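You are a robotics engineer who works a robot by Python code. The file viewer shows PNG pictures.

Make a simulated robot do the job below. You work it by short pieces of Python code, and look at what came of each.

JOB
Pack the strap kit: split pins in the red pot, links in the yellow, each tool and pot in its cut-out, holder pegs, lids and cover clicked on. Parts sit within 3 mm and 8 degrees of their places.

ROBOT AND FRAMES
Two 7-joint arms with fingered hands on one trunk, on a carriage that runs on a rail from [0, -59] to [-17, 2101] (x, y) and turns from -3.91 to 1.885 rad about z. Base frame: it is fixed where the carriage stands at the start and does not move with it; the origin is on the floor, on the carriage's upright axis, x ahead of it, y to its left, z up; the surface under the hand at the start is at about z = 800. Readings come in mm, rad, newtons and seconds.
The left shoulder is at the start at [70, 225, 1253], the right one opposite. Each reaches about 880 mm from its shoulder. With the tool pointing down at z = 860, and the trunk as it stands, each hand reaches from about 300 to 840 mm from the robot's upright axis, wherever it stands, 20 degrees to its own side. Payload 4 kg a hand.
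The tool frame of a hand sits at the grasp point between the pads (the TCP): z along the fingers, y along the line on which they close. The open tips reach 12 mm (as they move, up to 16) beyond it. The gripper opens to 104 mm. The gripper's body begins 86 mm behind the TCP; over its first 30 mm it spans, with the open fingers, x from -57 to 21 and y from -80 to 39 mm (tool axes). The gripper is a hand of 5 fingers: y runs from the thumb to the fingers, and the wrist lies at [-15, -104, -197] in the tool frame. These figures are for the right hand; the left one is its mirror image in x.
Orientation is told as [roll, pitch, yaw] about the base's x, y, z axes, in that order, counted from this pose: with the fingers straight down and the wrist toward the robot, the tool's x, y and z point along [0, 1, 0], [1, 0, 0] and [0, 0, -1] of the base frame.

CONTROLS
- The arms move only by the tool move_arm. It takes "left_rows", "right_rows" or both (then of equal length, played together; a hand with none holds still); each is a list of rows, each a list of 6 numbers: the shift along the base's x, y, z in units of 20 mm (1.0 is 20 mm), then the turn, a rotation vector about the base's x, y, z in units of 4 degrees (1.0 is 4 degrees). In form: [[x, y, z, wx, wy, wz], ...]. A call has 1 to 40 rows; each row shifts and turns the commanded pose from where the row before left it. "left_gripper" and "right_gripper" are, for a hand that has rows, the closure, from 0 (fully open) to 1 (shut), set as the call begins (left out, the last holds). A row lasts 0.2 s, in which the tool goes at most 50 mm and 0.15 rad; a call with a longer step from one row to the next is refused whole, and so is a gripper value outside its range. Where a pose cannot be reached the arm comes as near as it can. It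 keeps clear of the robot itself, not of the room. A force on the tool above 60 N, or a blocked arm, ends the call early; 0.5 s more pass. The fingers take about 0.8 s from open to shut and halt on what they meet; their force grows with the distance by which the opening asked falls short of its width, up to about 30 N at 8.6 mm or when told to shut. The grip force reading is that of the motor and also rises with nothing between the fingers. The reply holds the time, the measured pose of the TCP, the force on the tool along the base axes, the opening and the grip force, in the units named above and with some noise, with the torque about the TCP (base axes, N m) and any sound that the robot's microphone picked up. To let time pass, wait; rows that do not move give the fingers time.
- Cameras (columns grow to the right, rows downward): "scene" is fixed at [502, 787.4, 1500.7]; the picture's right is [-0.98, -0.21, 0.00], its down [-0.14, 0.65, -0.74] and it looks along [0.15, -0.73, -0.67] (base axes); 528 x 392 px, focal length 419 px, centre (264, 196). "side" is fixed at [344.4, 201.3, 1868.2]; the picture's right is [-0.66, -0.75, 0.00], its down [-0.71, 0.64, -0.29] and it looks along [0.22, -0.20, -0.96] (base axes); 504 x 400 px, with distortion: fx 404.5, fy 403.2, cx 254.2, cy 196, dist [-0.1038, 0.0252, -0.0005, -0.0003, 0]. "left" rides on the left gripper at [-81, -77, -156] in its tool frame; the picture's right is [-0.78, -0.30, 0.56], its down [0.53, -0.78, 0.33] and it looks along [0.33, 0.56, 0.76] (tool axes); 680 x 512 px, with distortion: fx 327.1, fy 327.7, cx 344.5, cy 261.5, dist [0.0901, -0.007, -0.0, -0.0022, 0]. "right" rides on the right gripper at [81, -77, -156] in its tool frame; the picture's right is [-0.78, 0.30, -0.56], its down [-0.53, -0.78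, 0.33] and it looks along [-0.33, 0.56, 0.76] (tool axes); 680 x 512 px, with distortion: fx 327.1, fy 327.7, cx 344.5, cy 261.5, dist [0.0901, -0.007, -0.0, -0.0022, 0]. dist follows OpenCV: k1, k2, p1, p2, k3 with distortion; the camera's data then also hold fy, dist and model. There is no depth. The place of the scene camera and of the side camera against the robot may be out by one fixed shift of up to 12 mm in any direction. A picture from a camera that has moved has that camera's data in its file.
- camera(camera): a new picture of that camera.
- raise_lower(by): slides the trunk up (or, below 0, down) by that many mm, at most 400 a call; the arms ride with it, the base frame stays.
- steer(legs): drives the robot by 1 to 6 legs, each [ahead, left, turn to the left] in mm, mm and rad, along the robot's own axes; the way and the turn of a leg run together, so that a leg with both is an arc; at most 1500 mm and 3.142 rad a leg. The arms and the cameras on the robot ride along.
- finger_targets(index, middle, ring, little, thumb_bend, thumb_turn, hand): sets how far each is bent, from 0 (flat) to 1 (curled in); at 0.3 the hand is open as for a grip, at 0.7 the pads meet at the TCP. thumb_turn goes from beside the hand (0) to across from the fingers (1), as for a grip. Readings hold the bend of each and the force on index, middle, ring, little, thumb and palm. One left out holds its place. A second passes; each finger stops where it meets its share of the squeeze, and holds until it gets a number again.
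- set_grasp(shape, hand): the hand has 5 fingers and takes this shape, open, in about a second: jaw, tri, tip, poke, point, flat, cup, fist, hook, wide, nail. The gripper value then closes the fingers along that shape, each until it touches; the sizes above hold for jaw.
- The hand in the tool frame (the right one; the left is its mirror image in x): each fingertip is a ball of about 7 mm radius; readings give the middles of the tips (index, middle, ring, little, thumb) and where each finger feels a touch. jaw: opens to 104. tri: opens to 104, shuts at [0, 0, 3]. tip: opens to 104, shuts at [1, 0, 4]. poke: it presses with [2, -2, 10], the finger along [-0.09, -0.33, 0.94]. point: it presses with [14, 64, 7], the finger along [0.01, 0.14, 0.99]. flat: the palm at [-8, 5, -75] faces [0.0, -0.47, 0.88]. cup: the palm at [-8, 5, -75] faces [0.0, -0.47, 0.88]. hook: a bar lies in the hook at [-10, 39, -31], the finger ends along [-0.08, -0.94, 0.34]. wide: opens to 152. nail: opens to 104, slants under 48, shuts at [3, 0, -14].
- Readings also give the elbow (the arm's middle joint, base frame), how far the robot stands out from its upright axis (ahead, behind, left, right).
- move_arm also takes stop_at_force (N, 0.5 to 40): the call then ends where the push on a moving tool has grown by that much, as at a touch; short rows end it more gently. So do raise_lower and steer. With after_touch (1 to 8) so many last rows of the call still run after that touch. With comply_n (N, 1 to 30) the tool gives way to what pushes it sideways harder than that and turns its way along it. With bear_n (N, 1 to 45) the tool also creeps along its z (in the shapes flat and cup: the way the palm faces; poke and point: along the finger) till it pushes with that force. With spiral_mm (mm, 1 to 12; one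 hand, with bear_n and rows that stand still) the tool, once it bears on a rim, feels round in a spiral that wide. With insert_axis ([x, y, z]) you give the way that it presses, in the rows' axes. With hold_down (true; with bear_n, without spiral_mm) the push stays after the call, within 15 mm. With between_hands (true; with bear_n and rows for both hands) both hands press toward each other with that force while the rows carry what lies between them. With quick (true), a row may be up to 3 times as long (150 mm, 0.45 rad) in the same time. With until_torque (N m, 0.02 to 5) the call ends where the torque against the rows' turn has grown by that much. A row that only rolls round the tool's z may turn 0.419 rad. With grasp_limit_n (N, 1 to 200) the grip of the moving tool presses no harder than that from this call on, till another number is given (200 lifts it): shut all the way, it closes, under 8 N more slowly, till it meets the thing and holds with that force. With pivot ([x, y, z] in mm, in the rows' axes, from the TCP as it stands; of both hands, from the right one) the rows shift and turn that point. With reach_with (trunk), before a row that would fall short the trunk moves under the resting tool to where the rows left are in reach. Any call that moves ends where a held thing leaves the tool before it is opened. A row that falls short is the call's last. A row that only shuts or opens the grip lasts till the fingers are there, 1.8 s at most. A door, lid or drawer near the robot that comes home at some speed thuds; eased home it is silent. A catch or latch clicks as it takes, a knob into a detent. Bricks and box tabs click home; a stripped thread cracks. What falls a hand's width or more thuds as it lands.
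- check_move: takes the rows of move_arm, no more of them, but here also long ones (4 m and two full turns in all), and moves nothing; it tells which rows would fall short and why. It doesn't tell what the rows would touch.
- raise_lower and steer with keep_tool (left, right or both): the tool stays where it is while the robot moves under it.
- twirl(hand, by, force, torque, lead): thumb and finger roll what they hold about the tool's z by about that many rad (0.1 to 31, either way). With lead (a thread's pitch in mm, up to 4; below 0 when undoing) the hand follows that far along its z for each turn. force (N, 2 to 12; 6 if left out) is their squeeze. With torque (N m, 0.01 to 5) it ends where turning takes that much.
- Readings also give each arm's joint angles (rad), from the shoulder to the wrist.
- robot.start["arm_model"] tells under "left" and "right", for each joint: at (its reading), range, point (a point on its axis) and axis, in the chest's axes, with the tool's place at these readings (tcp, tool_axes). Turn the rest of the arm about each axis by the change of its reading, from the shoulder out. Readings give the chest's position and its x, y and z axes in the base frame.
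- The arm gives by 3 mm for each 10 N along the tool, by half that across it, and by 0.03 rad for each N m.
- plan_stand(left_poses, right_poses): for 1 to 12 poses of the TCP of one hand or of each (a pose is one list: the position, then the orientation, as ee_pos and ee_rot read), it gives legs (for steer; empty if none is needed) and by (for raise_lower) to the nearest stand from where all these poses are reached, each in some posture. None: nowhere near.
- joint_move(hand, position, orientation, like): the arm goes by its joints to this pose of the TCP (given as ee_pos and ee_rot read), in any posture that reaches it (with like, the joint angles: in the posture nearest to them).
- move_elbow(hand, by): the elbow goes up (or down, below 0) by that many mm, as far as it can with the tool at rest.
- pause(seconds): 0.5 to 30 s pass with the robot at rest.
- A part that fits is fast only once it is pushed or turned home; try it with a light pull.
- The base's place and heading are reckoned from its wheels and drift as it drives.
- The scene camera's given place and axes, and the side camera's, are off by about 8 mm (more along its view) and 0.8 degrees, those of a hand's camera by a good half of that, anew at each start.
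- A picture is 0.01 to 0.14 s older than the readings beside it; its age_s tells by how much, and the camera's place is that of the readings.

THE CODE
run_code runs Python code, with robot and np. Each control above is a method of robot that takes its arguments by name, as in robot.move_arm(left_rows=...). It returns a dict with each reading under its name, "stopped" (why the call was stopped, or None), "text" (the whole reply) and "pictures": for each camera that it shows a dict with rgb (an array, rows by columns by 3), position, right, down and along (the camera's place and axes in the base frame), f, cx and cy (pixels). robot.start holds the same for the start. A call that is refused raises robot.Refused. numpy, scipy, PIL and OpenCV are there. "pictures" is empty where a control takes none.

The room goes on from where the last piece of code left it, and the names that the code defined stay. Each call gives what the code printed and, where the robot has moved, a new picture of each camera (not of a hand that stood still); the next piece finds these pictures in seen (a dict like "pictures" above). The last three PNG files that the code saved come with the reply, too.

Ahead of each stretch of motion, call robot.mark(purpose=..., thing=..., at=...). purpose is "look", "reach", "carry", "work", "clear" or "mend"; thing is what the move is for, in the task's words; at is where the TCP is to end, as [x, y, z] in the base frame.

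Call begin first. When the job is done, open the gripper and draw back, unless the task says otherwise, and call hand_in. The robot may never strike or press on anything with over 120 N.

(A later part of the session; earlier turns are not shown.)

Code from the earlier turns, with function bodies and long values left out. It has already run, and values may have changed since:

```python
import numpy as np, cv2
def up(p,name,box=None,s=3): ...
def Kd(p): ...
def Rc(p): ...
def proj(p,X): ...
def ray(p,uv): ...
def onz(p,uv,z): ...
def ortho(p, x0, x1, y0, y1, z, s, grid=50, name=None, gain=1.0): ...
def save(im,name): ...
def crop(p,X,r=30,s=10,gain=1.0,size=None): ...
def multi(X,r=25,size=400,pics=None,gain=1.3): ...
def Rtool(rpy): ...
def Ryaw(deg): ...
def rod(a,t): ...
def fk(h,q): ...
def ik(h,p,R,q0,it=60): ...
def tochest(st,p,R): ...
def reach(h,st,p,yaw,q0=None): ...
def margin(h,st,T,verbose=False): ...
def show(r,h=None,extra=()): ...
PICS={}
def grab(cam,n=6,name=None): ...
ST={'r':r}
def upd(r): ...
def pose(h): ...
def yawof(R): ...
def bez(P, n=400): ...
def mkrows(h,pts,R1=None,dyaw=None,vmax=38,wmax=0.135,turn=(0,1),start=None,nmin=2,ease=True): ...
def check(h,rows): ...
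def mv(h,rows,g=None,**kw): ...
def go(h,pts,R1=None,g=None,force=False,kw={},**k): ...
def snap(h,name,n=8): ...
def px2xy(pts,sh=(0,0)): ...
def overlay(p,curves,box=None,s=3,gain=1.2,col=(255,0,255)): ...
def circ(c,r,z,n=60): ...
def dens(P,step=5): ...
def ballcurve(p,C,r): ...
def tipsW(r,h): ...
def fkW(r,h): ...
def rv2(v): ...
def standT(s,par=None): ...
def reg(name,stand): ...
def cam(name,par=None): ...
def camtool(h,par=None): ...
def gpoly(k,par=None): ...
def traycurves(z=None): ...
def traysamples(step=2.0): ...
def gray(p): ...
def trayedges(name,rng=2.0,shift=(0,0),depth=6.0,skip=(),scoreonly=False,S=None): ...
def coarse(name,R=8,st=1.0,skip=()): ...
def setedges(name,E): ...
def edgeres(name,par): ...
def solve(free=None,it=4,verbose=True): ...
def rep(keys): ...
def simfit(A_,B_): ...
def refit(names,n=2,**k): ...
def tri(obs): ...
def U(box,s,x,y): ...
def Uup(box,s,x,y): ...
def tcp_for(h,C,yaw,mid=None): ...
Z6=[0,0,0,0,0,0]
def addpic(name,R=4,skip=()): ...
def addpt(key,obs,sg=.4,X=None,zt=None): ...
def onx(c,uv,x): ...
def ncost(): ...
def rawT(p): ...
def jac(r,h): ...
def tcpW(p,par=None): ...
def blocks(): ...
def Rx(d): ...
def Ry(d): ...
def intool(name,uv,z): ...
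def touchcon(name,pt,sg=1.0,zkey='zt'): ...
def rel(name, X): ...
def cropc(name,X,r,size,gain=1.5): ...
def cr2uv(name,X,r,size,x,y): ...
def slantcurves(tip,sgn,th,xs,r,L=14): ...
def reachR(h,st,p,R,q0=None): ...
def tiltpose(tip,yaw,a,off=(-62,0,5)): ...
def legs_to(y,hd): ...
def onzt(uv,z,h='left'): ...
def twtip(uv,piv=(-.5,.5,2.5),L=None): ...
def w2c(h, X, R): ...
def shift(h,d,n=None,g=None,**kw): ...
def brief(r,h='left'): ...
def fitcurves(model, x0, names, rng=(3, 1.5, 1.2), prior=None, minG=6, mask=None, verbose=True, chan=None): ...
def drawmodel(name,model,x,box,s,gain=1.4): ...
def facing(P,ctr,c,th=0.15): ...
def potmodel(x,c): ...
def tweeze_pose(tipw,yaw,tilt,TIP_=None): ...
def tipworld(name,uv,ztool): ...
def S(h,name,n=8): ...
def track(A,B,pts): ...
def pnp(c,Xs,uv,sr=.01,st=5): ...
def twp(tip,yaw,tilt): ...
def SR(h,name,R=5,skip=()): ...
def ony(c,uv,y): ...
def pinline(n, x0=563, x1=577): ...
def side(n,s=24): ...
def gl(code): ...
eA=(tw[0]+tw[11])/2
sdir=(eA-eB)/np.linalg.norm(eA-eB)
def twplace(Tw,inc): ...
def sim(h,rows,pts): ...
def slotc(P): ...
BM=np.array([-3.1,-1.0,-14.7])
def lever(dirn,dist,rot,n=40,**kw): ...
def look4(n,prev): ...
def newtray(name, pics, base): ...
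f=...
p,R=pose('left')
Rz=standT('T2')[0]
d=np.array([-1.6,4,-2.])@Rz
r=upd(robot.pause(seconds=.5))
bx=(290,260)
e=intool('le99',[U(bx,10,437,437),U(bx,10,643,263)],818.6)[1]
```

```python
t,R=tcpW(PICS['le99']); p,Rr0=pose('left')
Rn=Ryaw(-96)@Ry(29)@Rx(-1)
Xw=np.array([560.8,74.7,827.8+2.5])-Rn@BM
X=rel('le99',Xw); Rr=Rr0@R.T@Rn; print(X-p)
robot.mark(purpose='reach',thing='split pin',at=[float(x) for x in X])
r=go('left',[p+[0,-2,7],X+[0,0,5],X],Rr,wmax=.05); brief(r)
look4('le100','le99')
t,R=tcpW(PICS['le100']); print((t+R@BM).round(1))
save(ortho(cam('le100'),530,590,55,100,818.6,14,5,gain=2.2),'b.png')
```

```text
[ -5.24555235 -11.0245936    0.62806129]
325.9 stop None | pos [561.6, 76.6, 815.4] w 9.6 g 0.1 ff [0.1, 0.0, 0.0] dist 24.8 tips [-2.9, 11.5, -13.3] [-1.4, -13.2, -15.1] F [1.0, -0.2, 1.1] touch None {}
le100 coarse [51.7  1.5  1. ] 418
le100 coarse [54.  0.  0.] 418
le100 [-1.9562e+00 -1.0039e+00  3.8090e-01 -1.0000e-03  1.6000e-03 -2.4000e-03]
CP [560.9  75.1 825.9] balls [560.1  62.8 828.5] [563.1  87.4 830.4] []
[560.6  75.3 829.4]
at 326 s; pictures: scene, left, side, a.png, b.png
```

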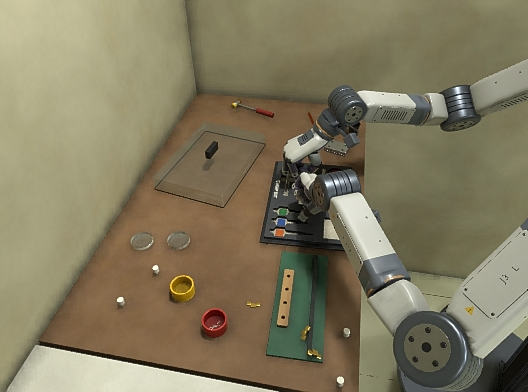

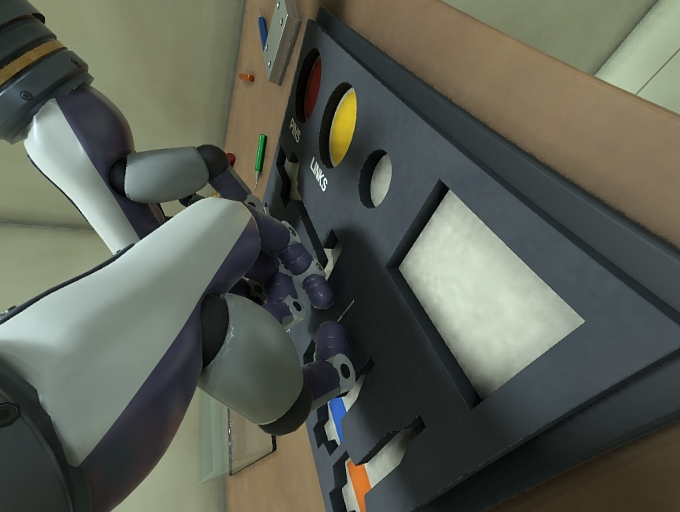

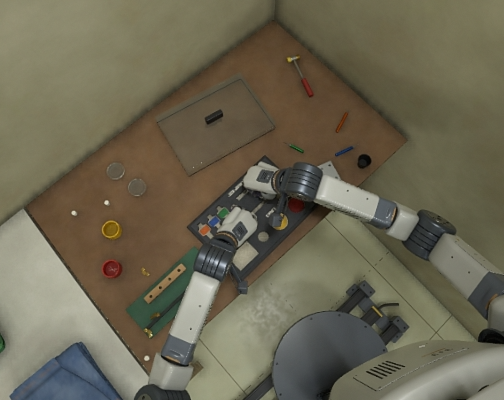

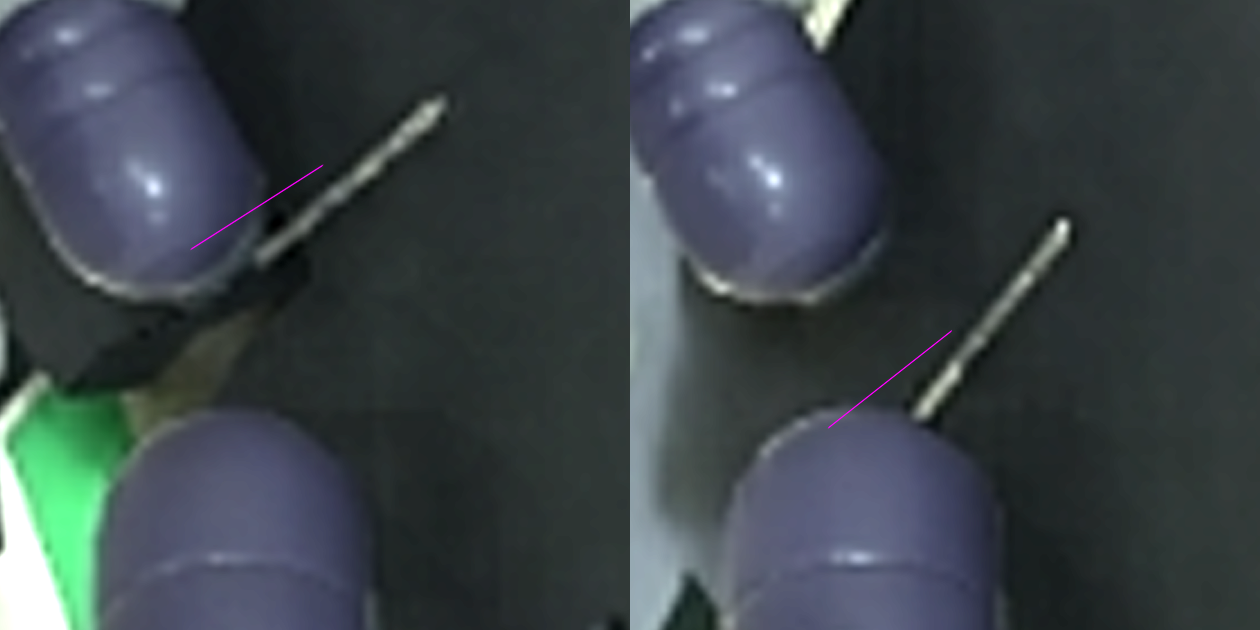

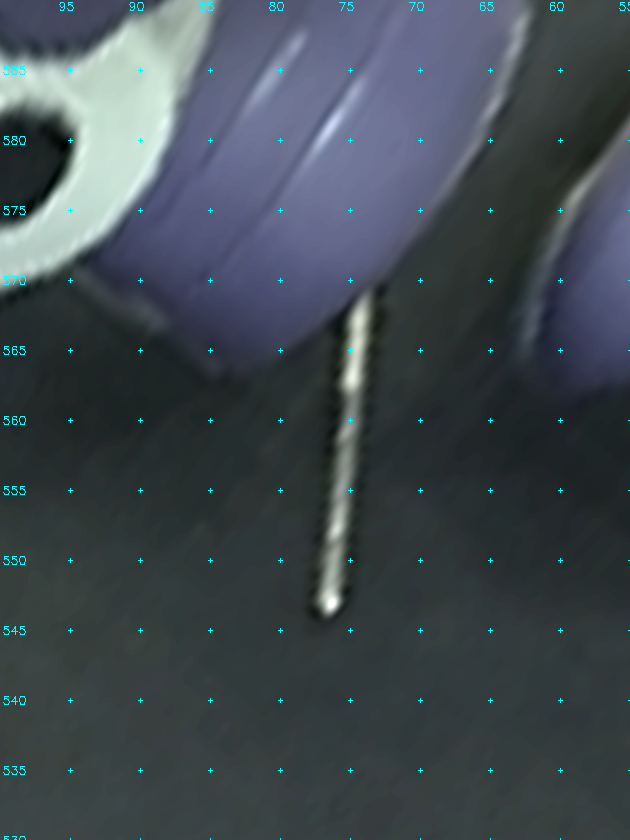

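```python
p,R=pose('left')
robot.mark(purpose='reach',thing='split pin',at=[float(x) for x in p+[-1,0,-4.3]])
r=mv('left',[[-1/20,0,-2.3/20,0,0,0],[0,0,-2/20,0,0,0],Z6,Z6]); brief(r)
r=mv('left',[Z6]*6,1.0,grasp_limit_n=9); brief(r)
look4('le101','le100')
```

```text
326.8 stop None | pos [560.3, 76.2, 813.2] w 10.2 g 0.1 ff [2.1, 0.0, 1.6] dist 24.8 tips [-2.9, 11.5, -13.3] [-1.4, -13.2, -15.1] F [0.25, 0.2, 3.28] touch [[-6.4, 6.6, -6.8], None, None, None, [-7.8, -7.9, -8.9]] {}
328.6 stop None | pos [560.0, 76.0, 812.9] w 0.0 g 9.4 ff [0.1, 0.0, 0.0] dist 11.7 tips [-4.0, 4.2, -15.2] [-2.3, -7.4, -15.4] F [0.21, -1.08, 3.32] touch None {}
le101 coarse [54.2  1.   0.5] 418
le101 coarse [58.1  0.   0. ] 418
le101 [-1.2166e+00 -4.2450e-01  4.5430e-01 -1.0000e-03  2.3000e-03 -1.1000e-03]
CP [560.2  74.6 823.4] balls [558.4  69.8 827. ] [561.   81.2 827.7] []
at 329 s; pictures: scene, left, side, a.png
```

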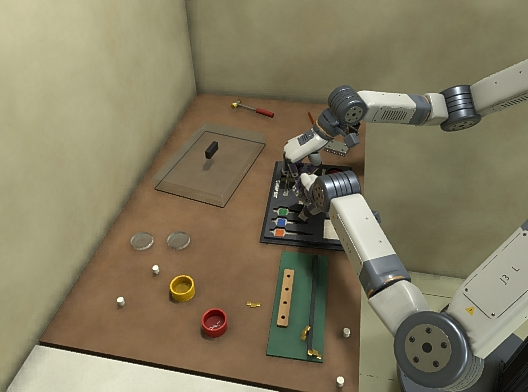

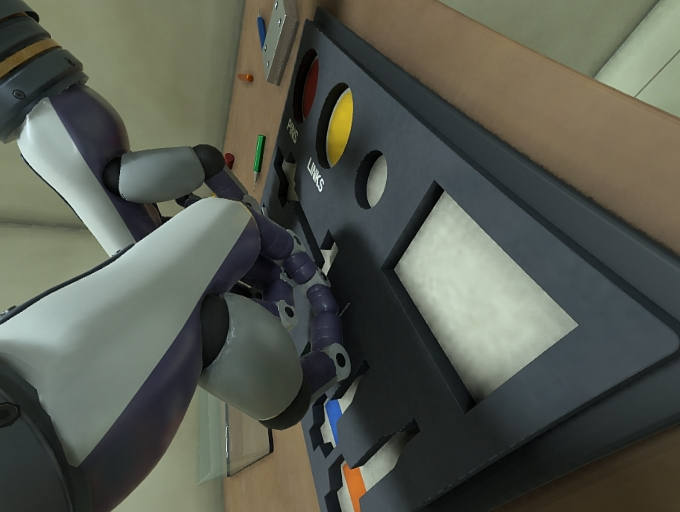

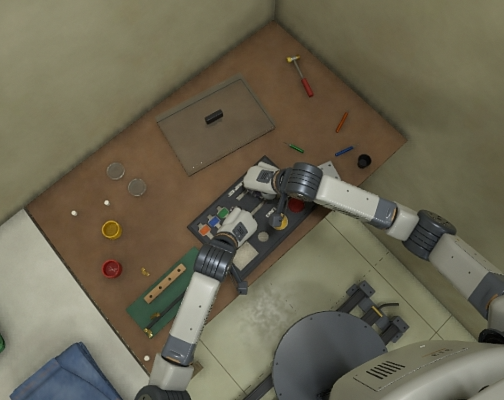

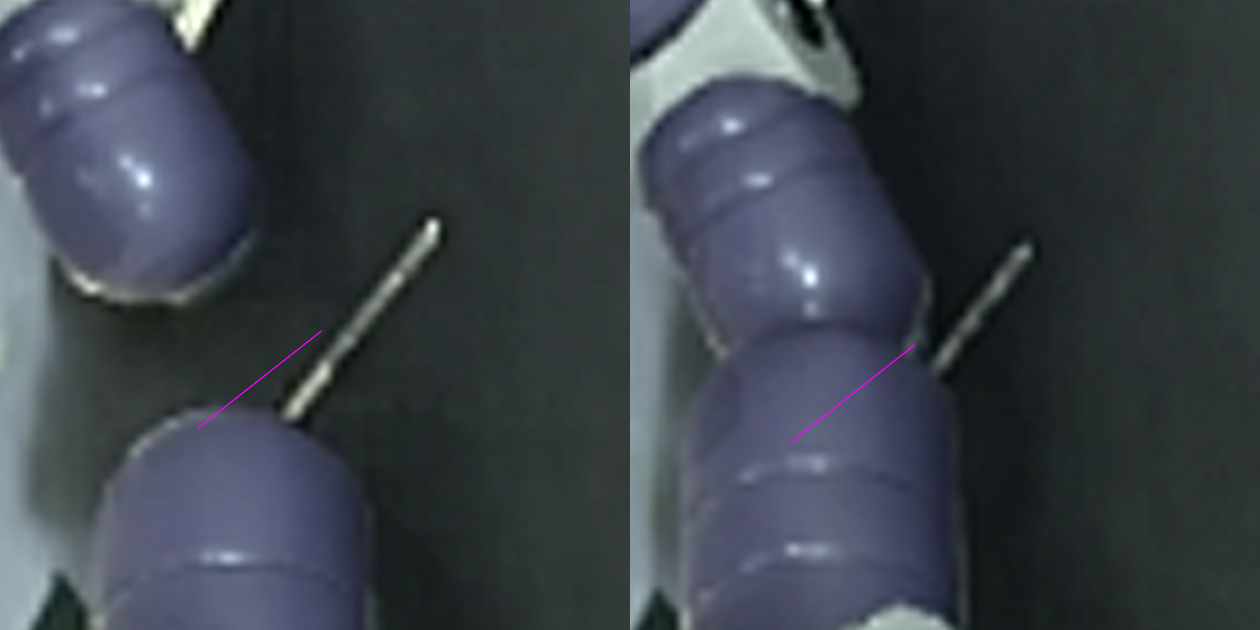

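```python
p,R=pose('left')
robot.mark(purpose='carry',thing='split pin',at=[float(x) for x in p+[0,0,7]])
r=mv('left',[Z6,Z6,[0,0,1.5/20,0,0,0],[0,0,2/20,0,0,0],[0,0,3.5/20,0,0,0]]); brief(r)
look4('le102','le101')
save(ortho(cam('le102'),530,590,55,100,818.6,14,5,gain=2.2),'b.png')
```

```text
330.0 stop None | pos [559.2, 75.2, 819.1] w 0.0 g 9.0 ff [0.0, 0.1, 0.1] dist 9.9 tips [-3.3, 2.4, -15.2] [-2.3, -7.4, -15.4] F [-0.6, 0.1, -0.1] touch None {}
le102 coarse [62.7  1.   0. ] 440
le102 coarse [59.4 -0.5  0. ] 440
le102 [-1.2262e+00 -3.7660e-01 -1.1110e-01 -6.0000e-04  1.8000e-03 -1.6000e-03]
CP [559.1  74.3 829.2] balls [558.   71.3 833.1] [559.9  80.9 833.6] []
at 330 s; pictures: scene, left, side, a.png, b.png
```

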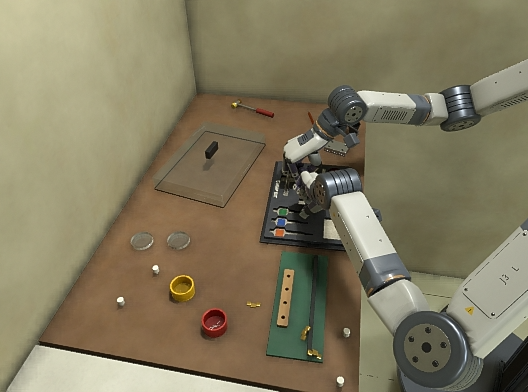

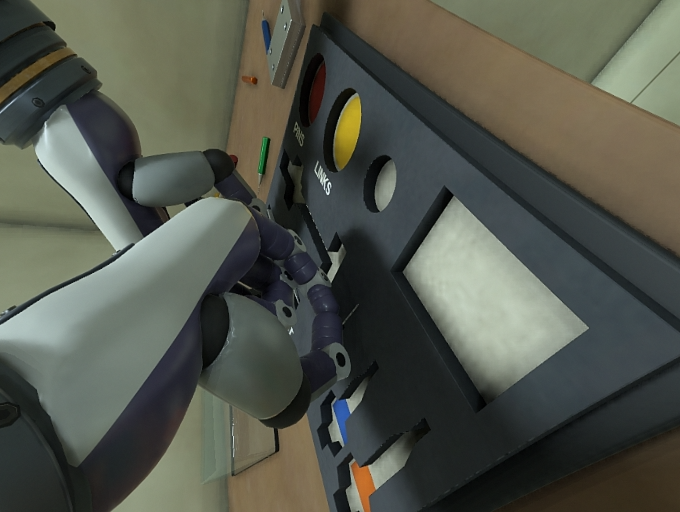

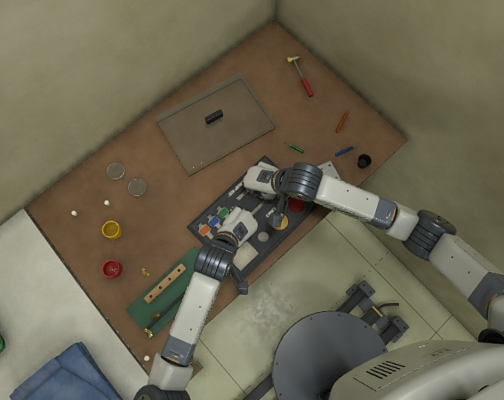

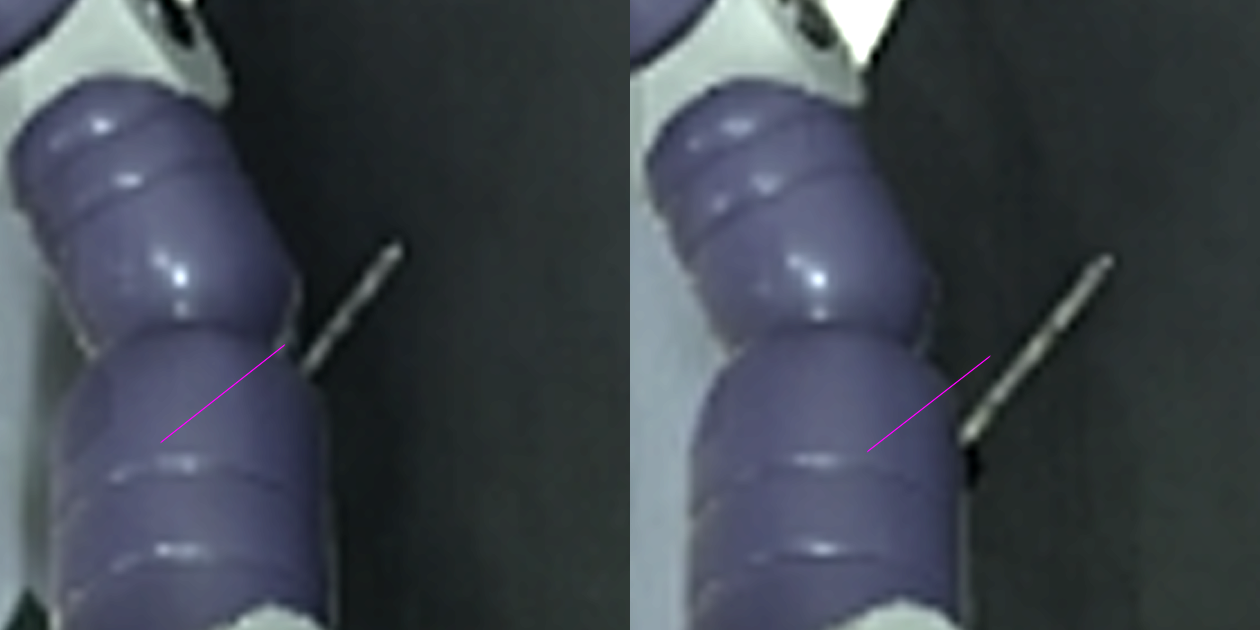

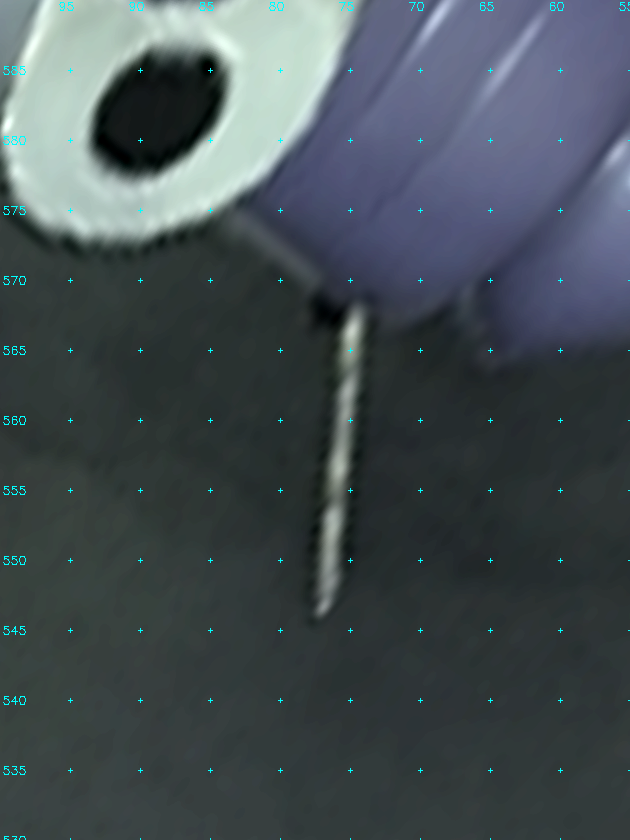

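```python
t,R=tcpW(PICS['le102']); p,Rr0=pose('left')
Rn=Ryaw(-96)@Rx(-1)
Xw=np.array([559,75.0,825.2+3])-Rn@np.array([-3.1,-1.6,-14.7])
X=rel('le102',Xw); Rr=Rr0@R.T@Rn; print(X-p)
rows=mkrows('left',[(p+X)/2+[0,0,4],X],Rr,wmax=.11); print(check('left',rows)[:100])
robot.mark(purpose='mend',thing='split pin',at=[float(x) for x in X])
r=go('left',[(p+X)/2+[0,0,4],X],Rr,g=.93,wmax=.11); brief(r)
look4('le103','le102')
t,R=tcpW(PICS['le103']); print((t+R@np.array([-3.1,-1.6,-14.7])).round(1))
save(ortho(cam('le103'),530,590,55,100,818.6,14,5,gain=2.2),'b.png')
```

```text
[-6.61549419  0.32623994 -7.8347104 ]
every row is in reach
left fingertips at the last pose, as now bent (base frame): [[549.0, 73.0, 825
331.9 stop None | pos [553.1, 74.7, 809.3] w 8.1 g 0.0 ff [0.0, 0.1, 0.1] dist 23.5 tips [-2.7, 11.0, -12.8] [-2.8, -12.4, -15.3] F [0.1, -0.1, -1.1] touch None {}
le103 coarse [45.5  0.   0.5] 298
le103 coarse [55.4  0.   0. ] 300
le103 [-4.0380e-01 -5.9700e-02  1.1328e+00 -9.0000e-04 -4.0000e-04 -2.3000e-03]
CP [558.4  73.8 824.8] balls [558.8  61.9 826.3] [561.4  85.2 828.4] []
[559.9  74.5 828. ]
at 332 s; pictures: scene, left, side, a.png, b.png
```

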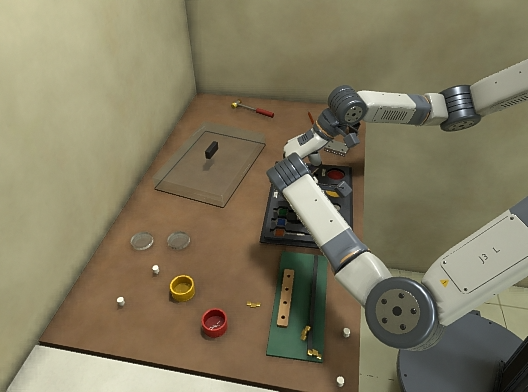

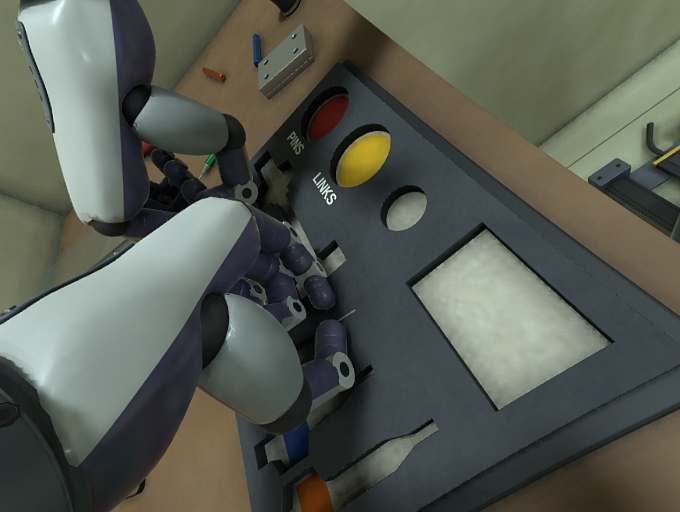

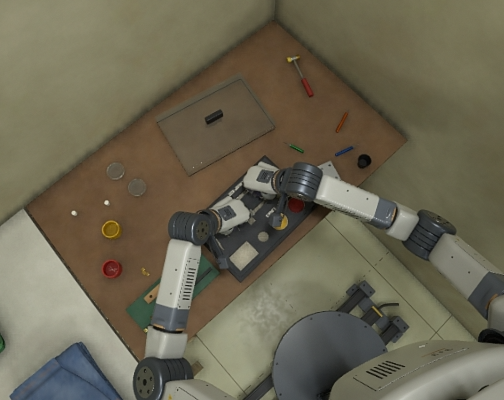

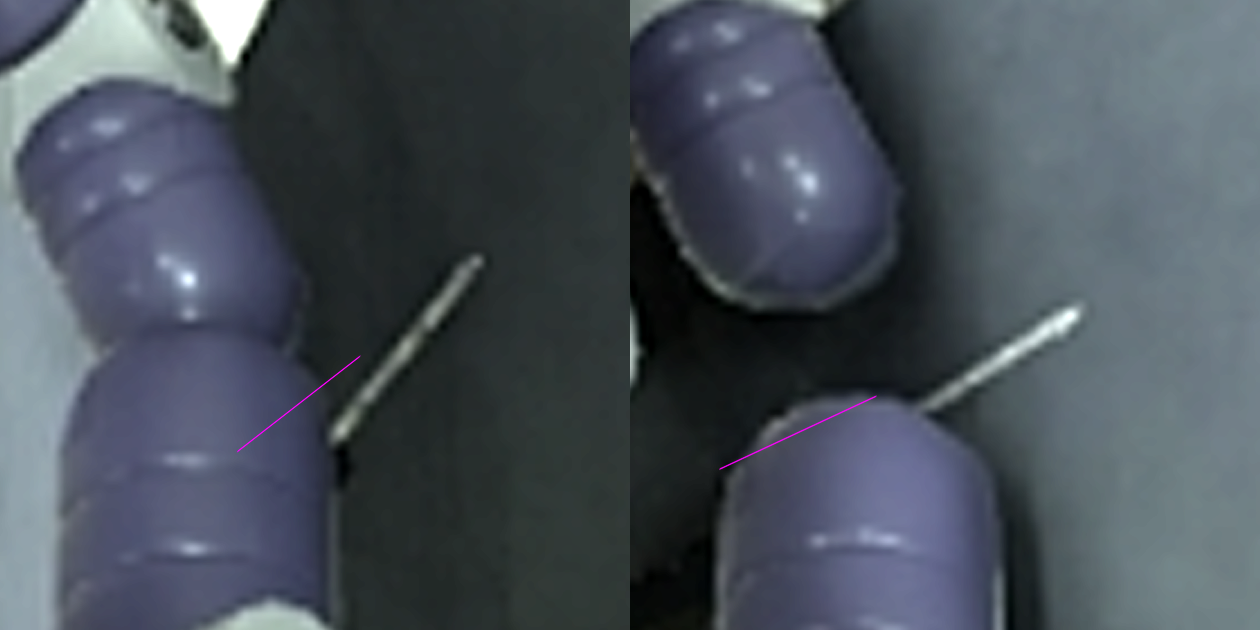

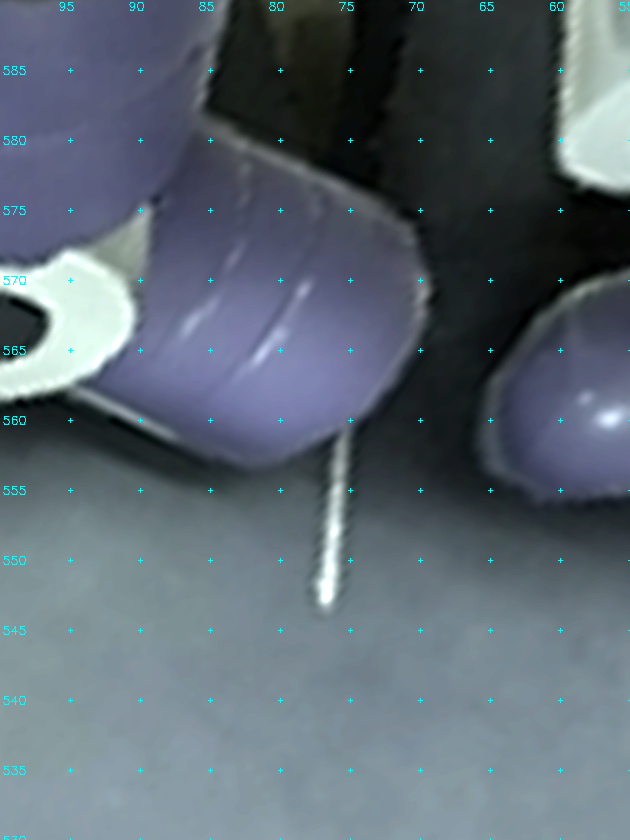

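```python
p,R=pose('left')
robot.mark(purpose='reach',thing='split pin',at=[float(x) for x in p+[-.5,.7,-3.8]])
r=mv('left',[[-.5/20,.7/20,-2.3/20,0,0,0],[0,0,-1.5/20,0,0,0],Z6,Z6]); brief(r)
if r['left_mean force' if 'left_mean force' in r else 'left_ft_force'][2]<3:
    r=mv('left',[[0,0,-1.2/20,0,0,0],Z6,Z6]); brief(r)
r=mv('left',[Z6]*6,1.0,grasp_limit_n=22); brief(r)
look4('le104','le103')
```

```text
332.8 stop None | pos [552.4, 76.5, 809.4] w 8.4 g 0.1 ff [2.3, 0.0, 1.8] dist 24.1 tips [-3.5, 11.6, -13.7] [-2.8, -12.4, -15.3] F [0.26, -0.19, 3.72] touch [[-7.0, 11.2, -7.2], None, None, None, [-2.3, -10.7, -7.0]] {}
334.6 stop None | pos [553.4, 76.2, 808.0] w 0.1 g 21.5 ff [0.1, 0.0, 0.0] dist 10.7 tips [-4.3, 5.1, -15.3] [-2.4, -5.4, -16.3] F [0.08, -0.33, 3.07] touch None {}
le104 coarse [53.8  0.5  0.5] 294
le104 coarse [58.4  0.   0. ] 293
le104 [-0.6558 -0.7274  0.6996 -0.0021  0.0014 -0.0034]
CP [557.9  75.  822.5] balls [557.4  69.2 826.5] [560.5  79.4 827.2] []
at 335 s; pictures: scene, left, side, a.png
```

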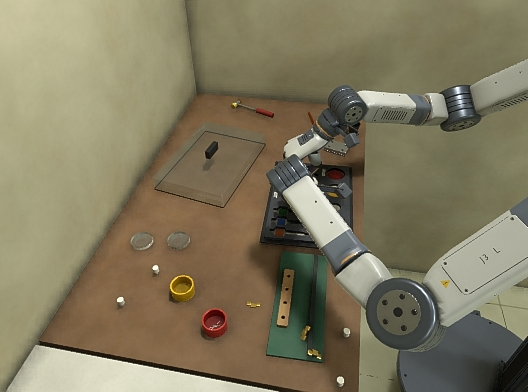

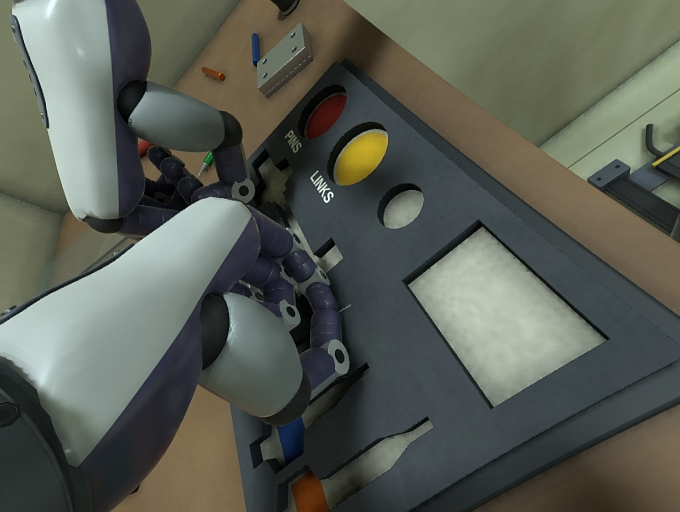

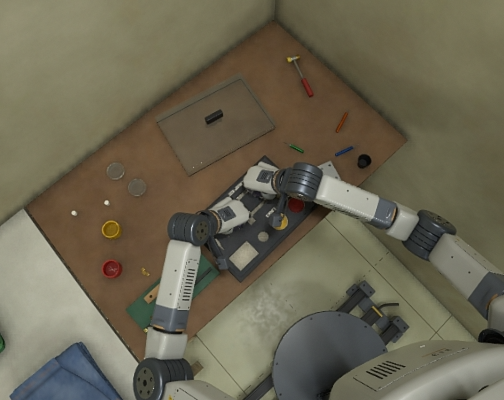

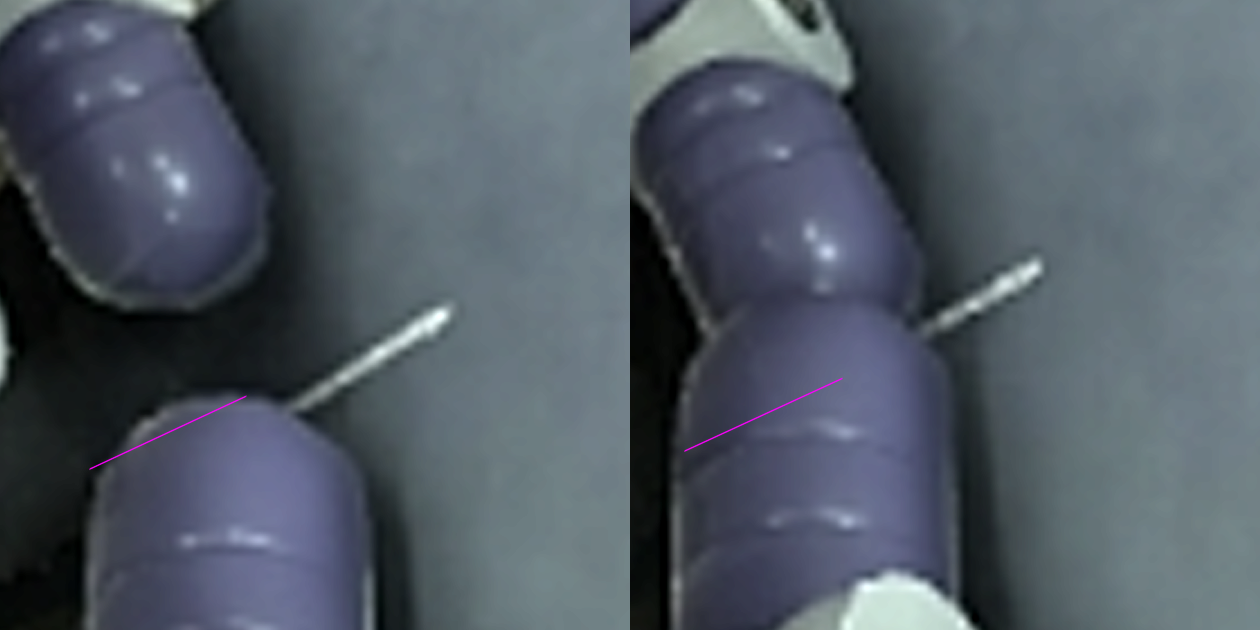

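```python
p,R=pose('left')
robot.mark(purpose='carry',thing='split pin',at=[float(x) for x in p+[0,0,8]])
r=mv('left',[[0,0,1.5/20,0,0,0],[0,0,2.5/20,0,0,0],[0,0,4/20,0,0,0]]); brief(r)
look4('le105','le104')
save(ortho(cam('le105'),530,590,55,100,818.6,14,5,gain=2.2),'b.png')
```

```text
335.6 stop None | pos [553.3, 76.3, 814.1] w 0.1 g 22.5 ff [0.0, 0.0, 0.0] dist 9.3 tips [-3.4, 3.8, -14.3] [-3.7, -5.5, -14.9] F [-0.5, 0.0, -0.8] touch None {}
le105 coarse [53.4  0.5  0.5] 305
le105 coarse [60.7  0.   0. ] 307
le105 [-0.8213 -0.5306  0.8008 -0.002   0.     -0.0015]
CP [558.2  74.9 828.9] balls [558.7  70.3 831.8] [559.5  79.6 832.2] []
at 336 s; pictures: scene, left, side, a.png, b.png
```

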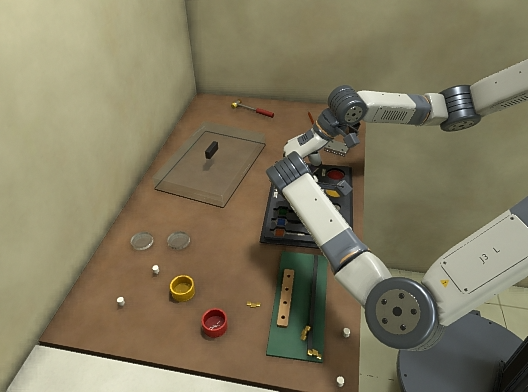

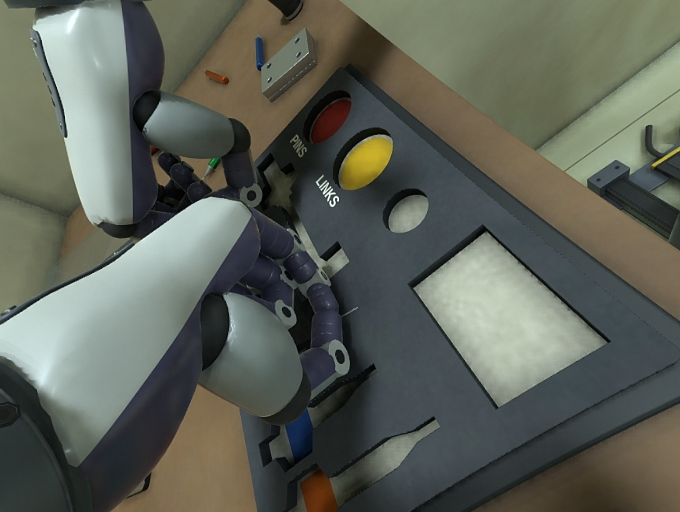

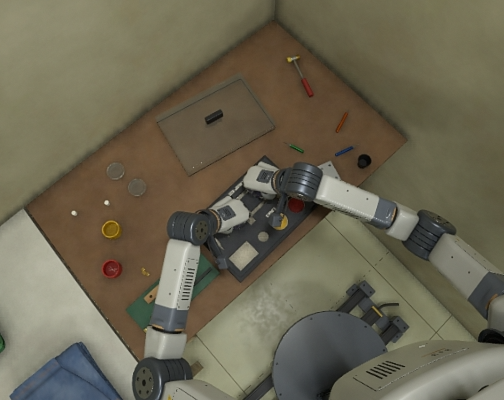

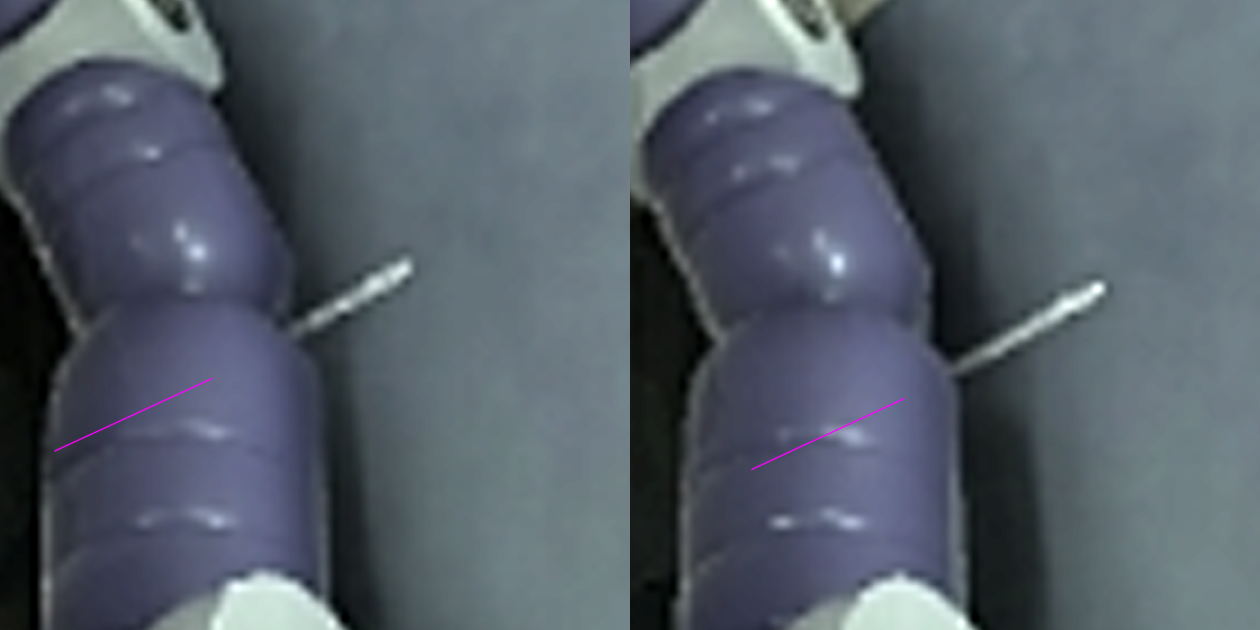

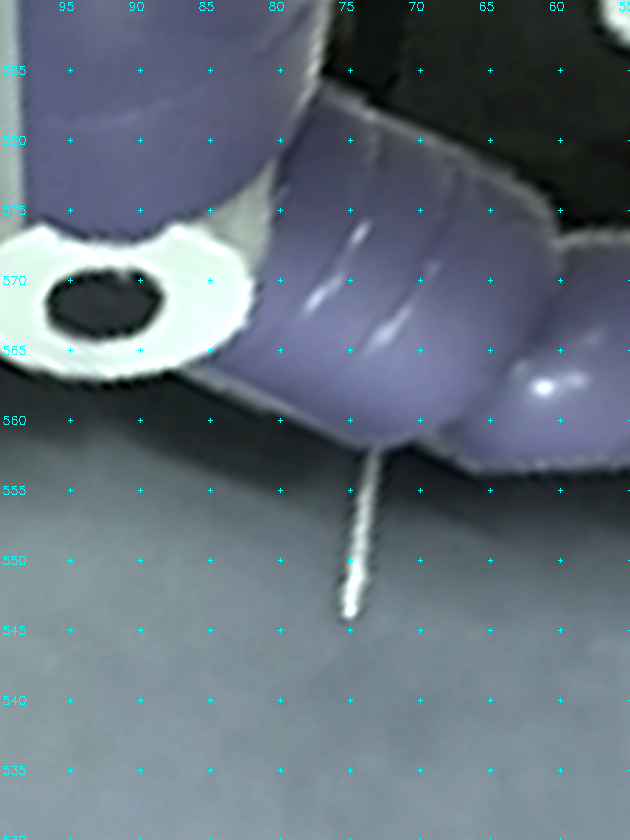

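```python
def both(rl,rr,gl_=None,gr=None,**kw):
    n=max(len(rl),len(rr)); rl=rl+[Z6]*(n-len(rl)); rr=rr+[Z6]*(n-len(rr))
    tx=robot.check_move(left_rows=rl,right_rows=rr)['text']
    if not tx.startswith('every'): print(tx); raise RuntimeError('unreachable')
    a=dict(left_rows=rl,right_rows=rr)
    if gl_ is not None: a['left_gripper']=float(gl_)
    if gr is not None: a['right_gripper']=float(gr)
    return upd(robot.move_arm(**a,**kw))
pr,Rr_=pose('right'); pl,Rl_=pose('left')
rr=mkrows('right',[pr+[0,0,30],pr+[-10,-50,80],np.array([530,-240,960.])],Ryaw(0))
mid=np.array([588,15,868.])
rl=[Z6]+mkrows('left',[pl+[0,0,30],mid+[-10,25,0],mid],Ryaw(-138),turn=(.2,1))
robot.mark(purpose='mend',thing='tweezers',at=[float(x) for x in mid])
r=both(rl,rr); brief(r)
r=upd(robot.set_grasp(shape='tip',hand='left'))
Rn=Ryaw(-178.1); TB=np.array([-.6,-.4,3.5])
Cw=np.r_[eA-sdir*71.5,809.5+8.2+16]
X,Rr=w2c('left',Cw-Rn@TB,Rn)
robot.mark(purpose='reach',thing='tweezers',at=[float(x) for x in X])
r=go('left',[X+[-5,15,25],X],Rr,g=.91,turn=(0,.9),kw=dict(grasp_limit_n=3)); brief(r)
SR('left','le106')
t,R=tcpW(PICS['le106']); f=np.array(ST['r']['left_fingertips']); print(slotc(t+R@f[0]),slotc(t+R@f[4]))
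save(overlay(cam('le106'),traycurves(),(280,200,520,400),4.5,1.6),'a.png')
```

```text
338.6 stop None | pos [587.3, 16.1, 867.2] w 0.1 g 22.1 ff [0.0, 0.0, 0.0] dist 9.3 tips [-3.4, 3.8, -14.3] [-3.7, -5.5, -14.9] F [0.2, 0.0, -0.4] touch None {}
CHECK: left hand would fall short: row 5, 6, 7 (row 5: the arm is stretched; short by 11.0 mm and 0.105 rad; no clear posture reaches the last pose from here; it does with the tool turned by [0.035, -0.524, 0.0] rad about the base axes; with reach_with the robot looks for a place from which the rows are in reach)
left fingertips at the last pose, as now bent (base frame): [[554.0, -49.0, 834.0], [617.0, -55.0, 882.0], [621.0, -70.0, 891.0], [622.0, -81.0, 898.0], [671.0, -43.0, 833.0]]
Traceback (most recent call last):
  File "code167", line 20, in <module>
    r=go('left',[X+[-5,15,25],X],Rr,g=.91,turn=(0,.9),kw=dict(grasp_limit_n=3)); brief(r)
  File "code13", line 59, in go
    print('CHECK:',t); raise RuntimeError('unreachable')
                       ^^^^^^^^^^^^^^^^^^^^^^^^^^^^^^^^^
RuntimeError: unreachable
at 340 s; pictures: scene, right, left, side
```

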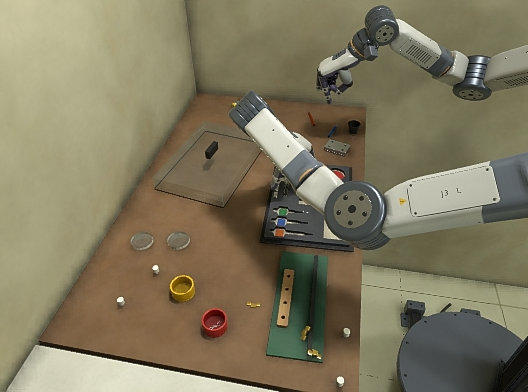

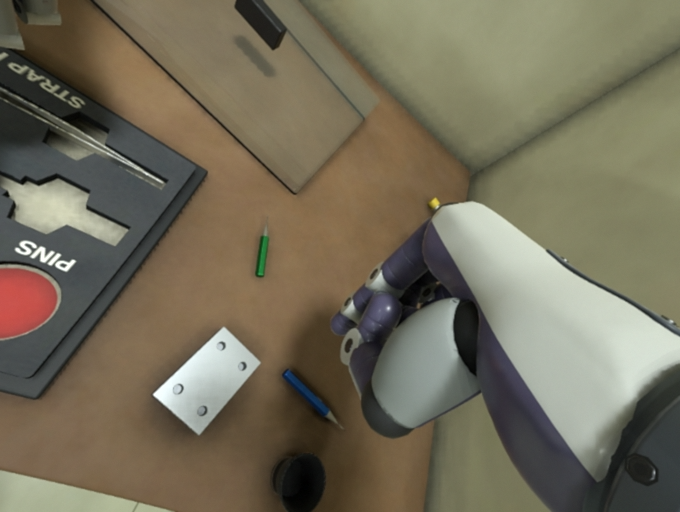

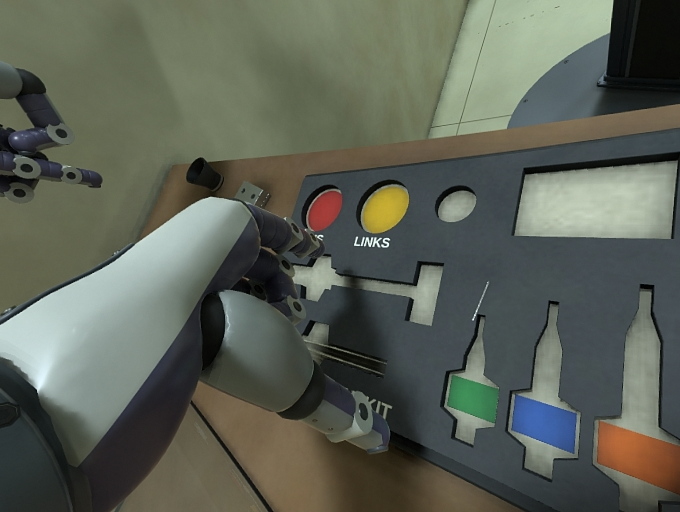

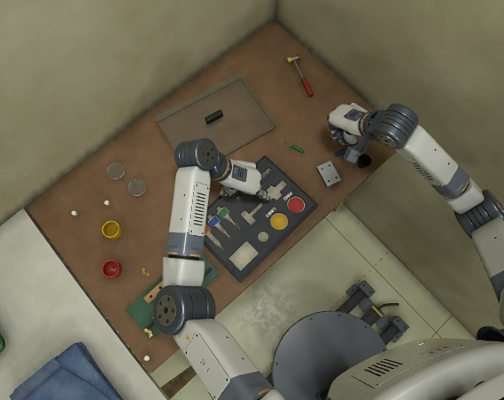

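```python
SR('left','le106'); SR('right','ri7')
qL=ST['r']['left_joint angles']
for st in [(110,-.5,1190),(110,-.6,1190),(110,-.7,1190),(110,-.8,1190)]:
    o=[]
    for nm,p_,R_ in [('rec',(615,-48,810),Ryaw(-178)),('rec2',(615,-58,828),Ryaw(-175)@Ry(9)),('pin',(610,68,875),Ryaw(-98)@Ry(45)),('red',(730,410,875),Ryaw(-80)@Ry(45))]:
        m,j,e,q=reachR('left',st,p_,R_,qL); o.append(f'{nm}:{m:.2f}(j{j})')
    print(st,o)
save(ortho(cam('le106'),450,660,-30,180,818,5,25,gain=1.7),'a.png')
save(np.vstack([ortho(cam(n),595,642,-115,32,z,7,10,gain=1.5) for n,z in (('ri7',818.5),('le106',818.5),('ri3',818.5))]),'b.png')
```

```text
le106 coarse [79.  0.  1.] 440
le106 coarse [79.8  0.5  0. ] 441
le106 [ 0.7533 -0.7193  0.7476 -0.0018  0.0037 -0.0041]
ri7 coarse [30.   1.5  1. ] 177
ri7 coarse [30.2  0.  -0.5] 177
ri7 [-0.738   0.2377  0.3869 -0.0087  0.0008 -0.0012]
(110, -0.5, 1190) ['rec:-0.16(j4)', 'rec2:0.03(j4)', 'pin:0.46(j4)', 'red:0.02(j5)']
(110, -0.6, 1190) ['rec:0.07(j4)', 'rec2:0.19(j6)', 'pin:0.40(j4)', 'red:0.02(j5)']
(110, -0.7, 1190) ['rec:0.13(j6)', 'rec2:0.20(j6)', 'pin:0.35(j4)', 'red:0.10(j5)']
(110, -0.8, 1190) ['rec:0.13(j6)', 'rec2:0.22(j6)', 'pin:0.30(j4)', 'red:0.27(j5)']
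at 340 s; pictures: a.png, b.png
```

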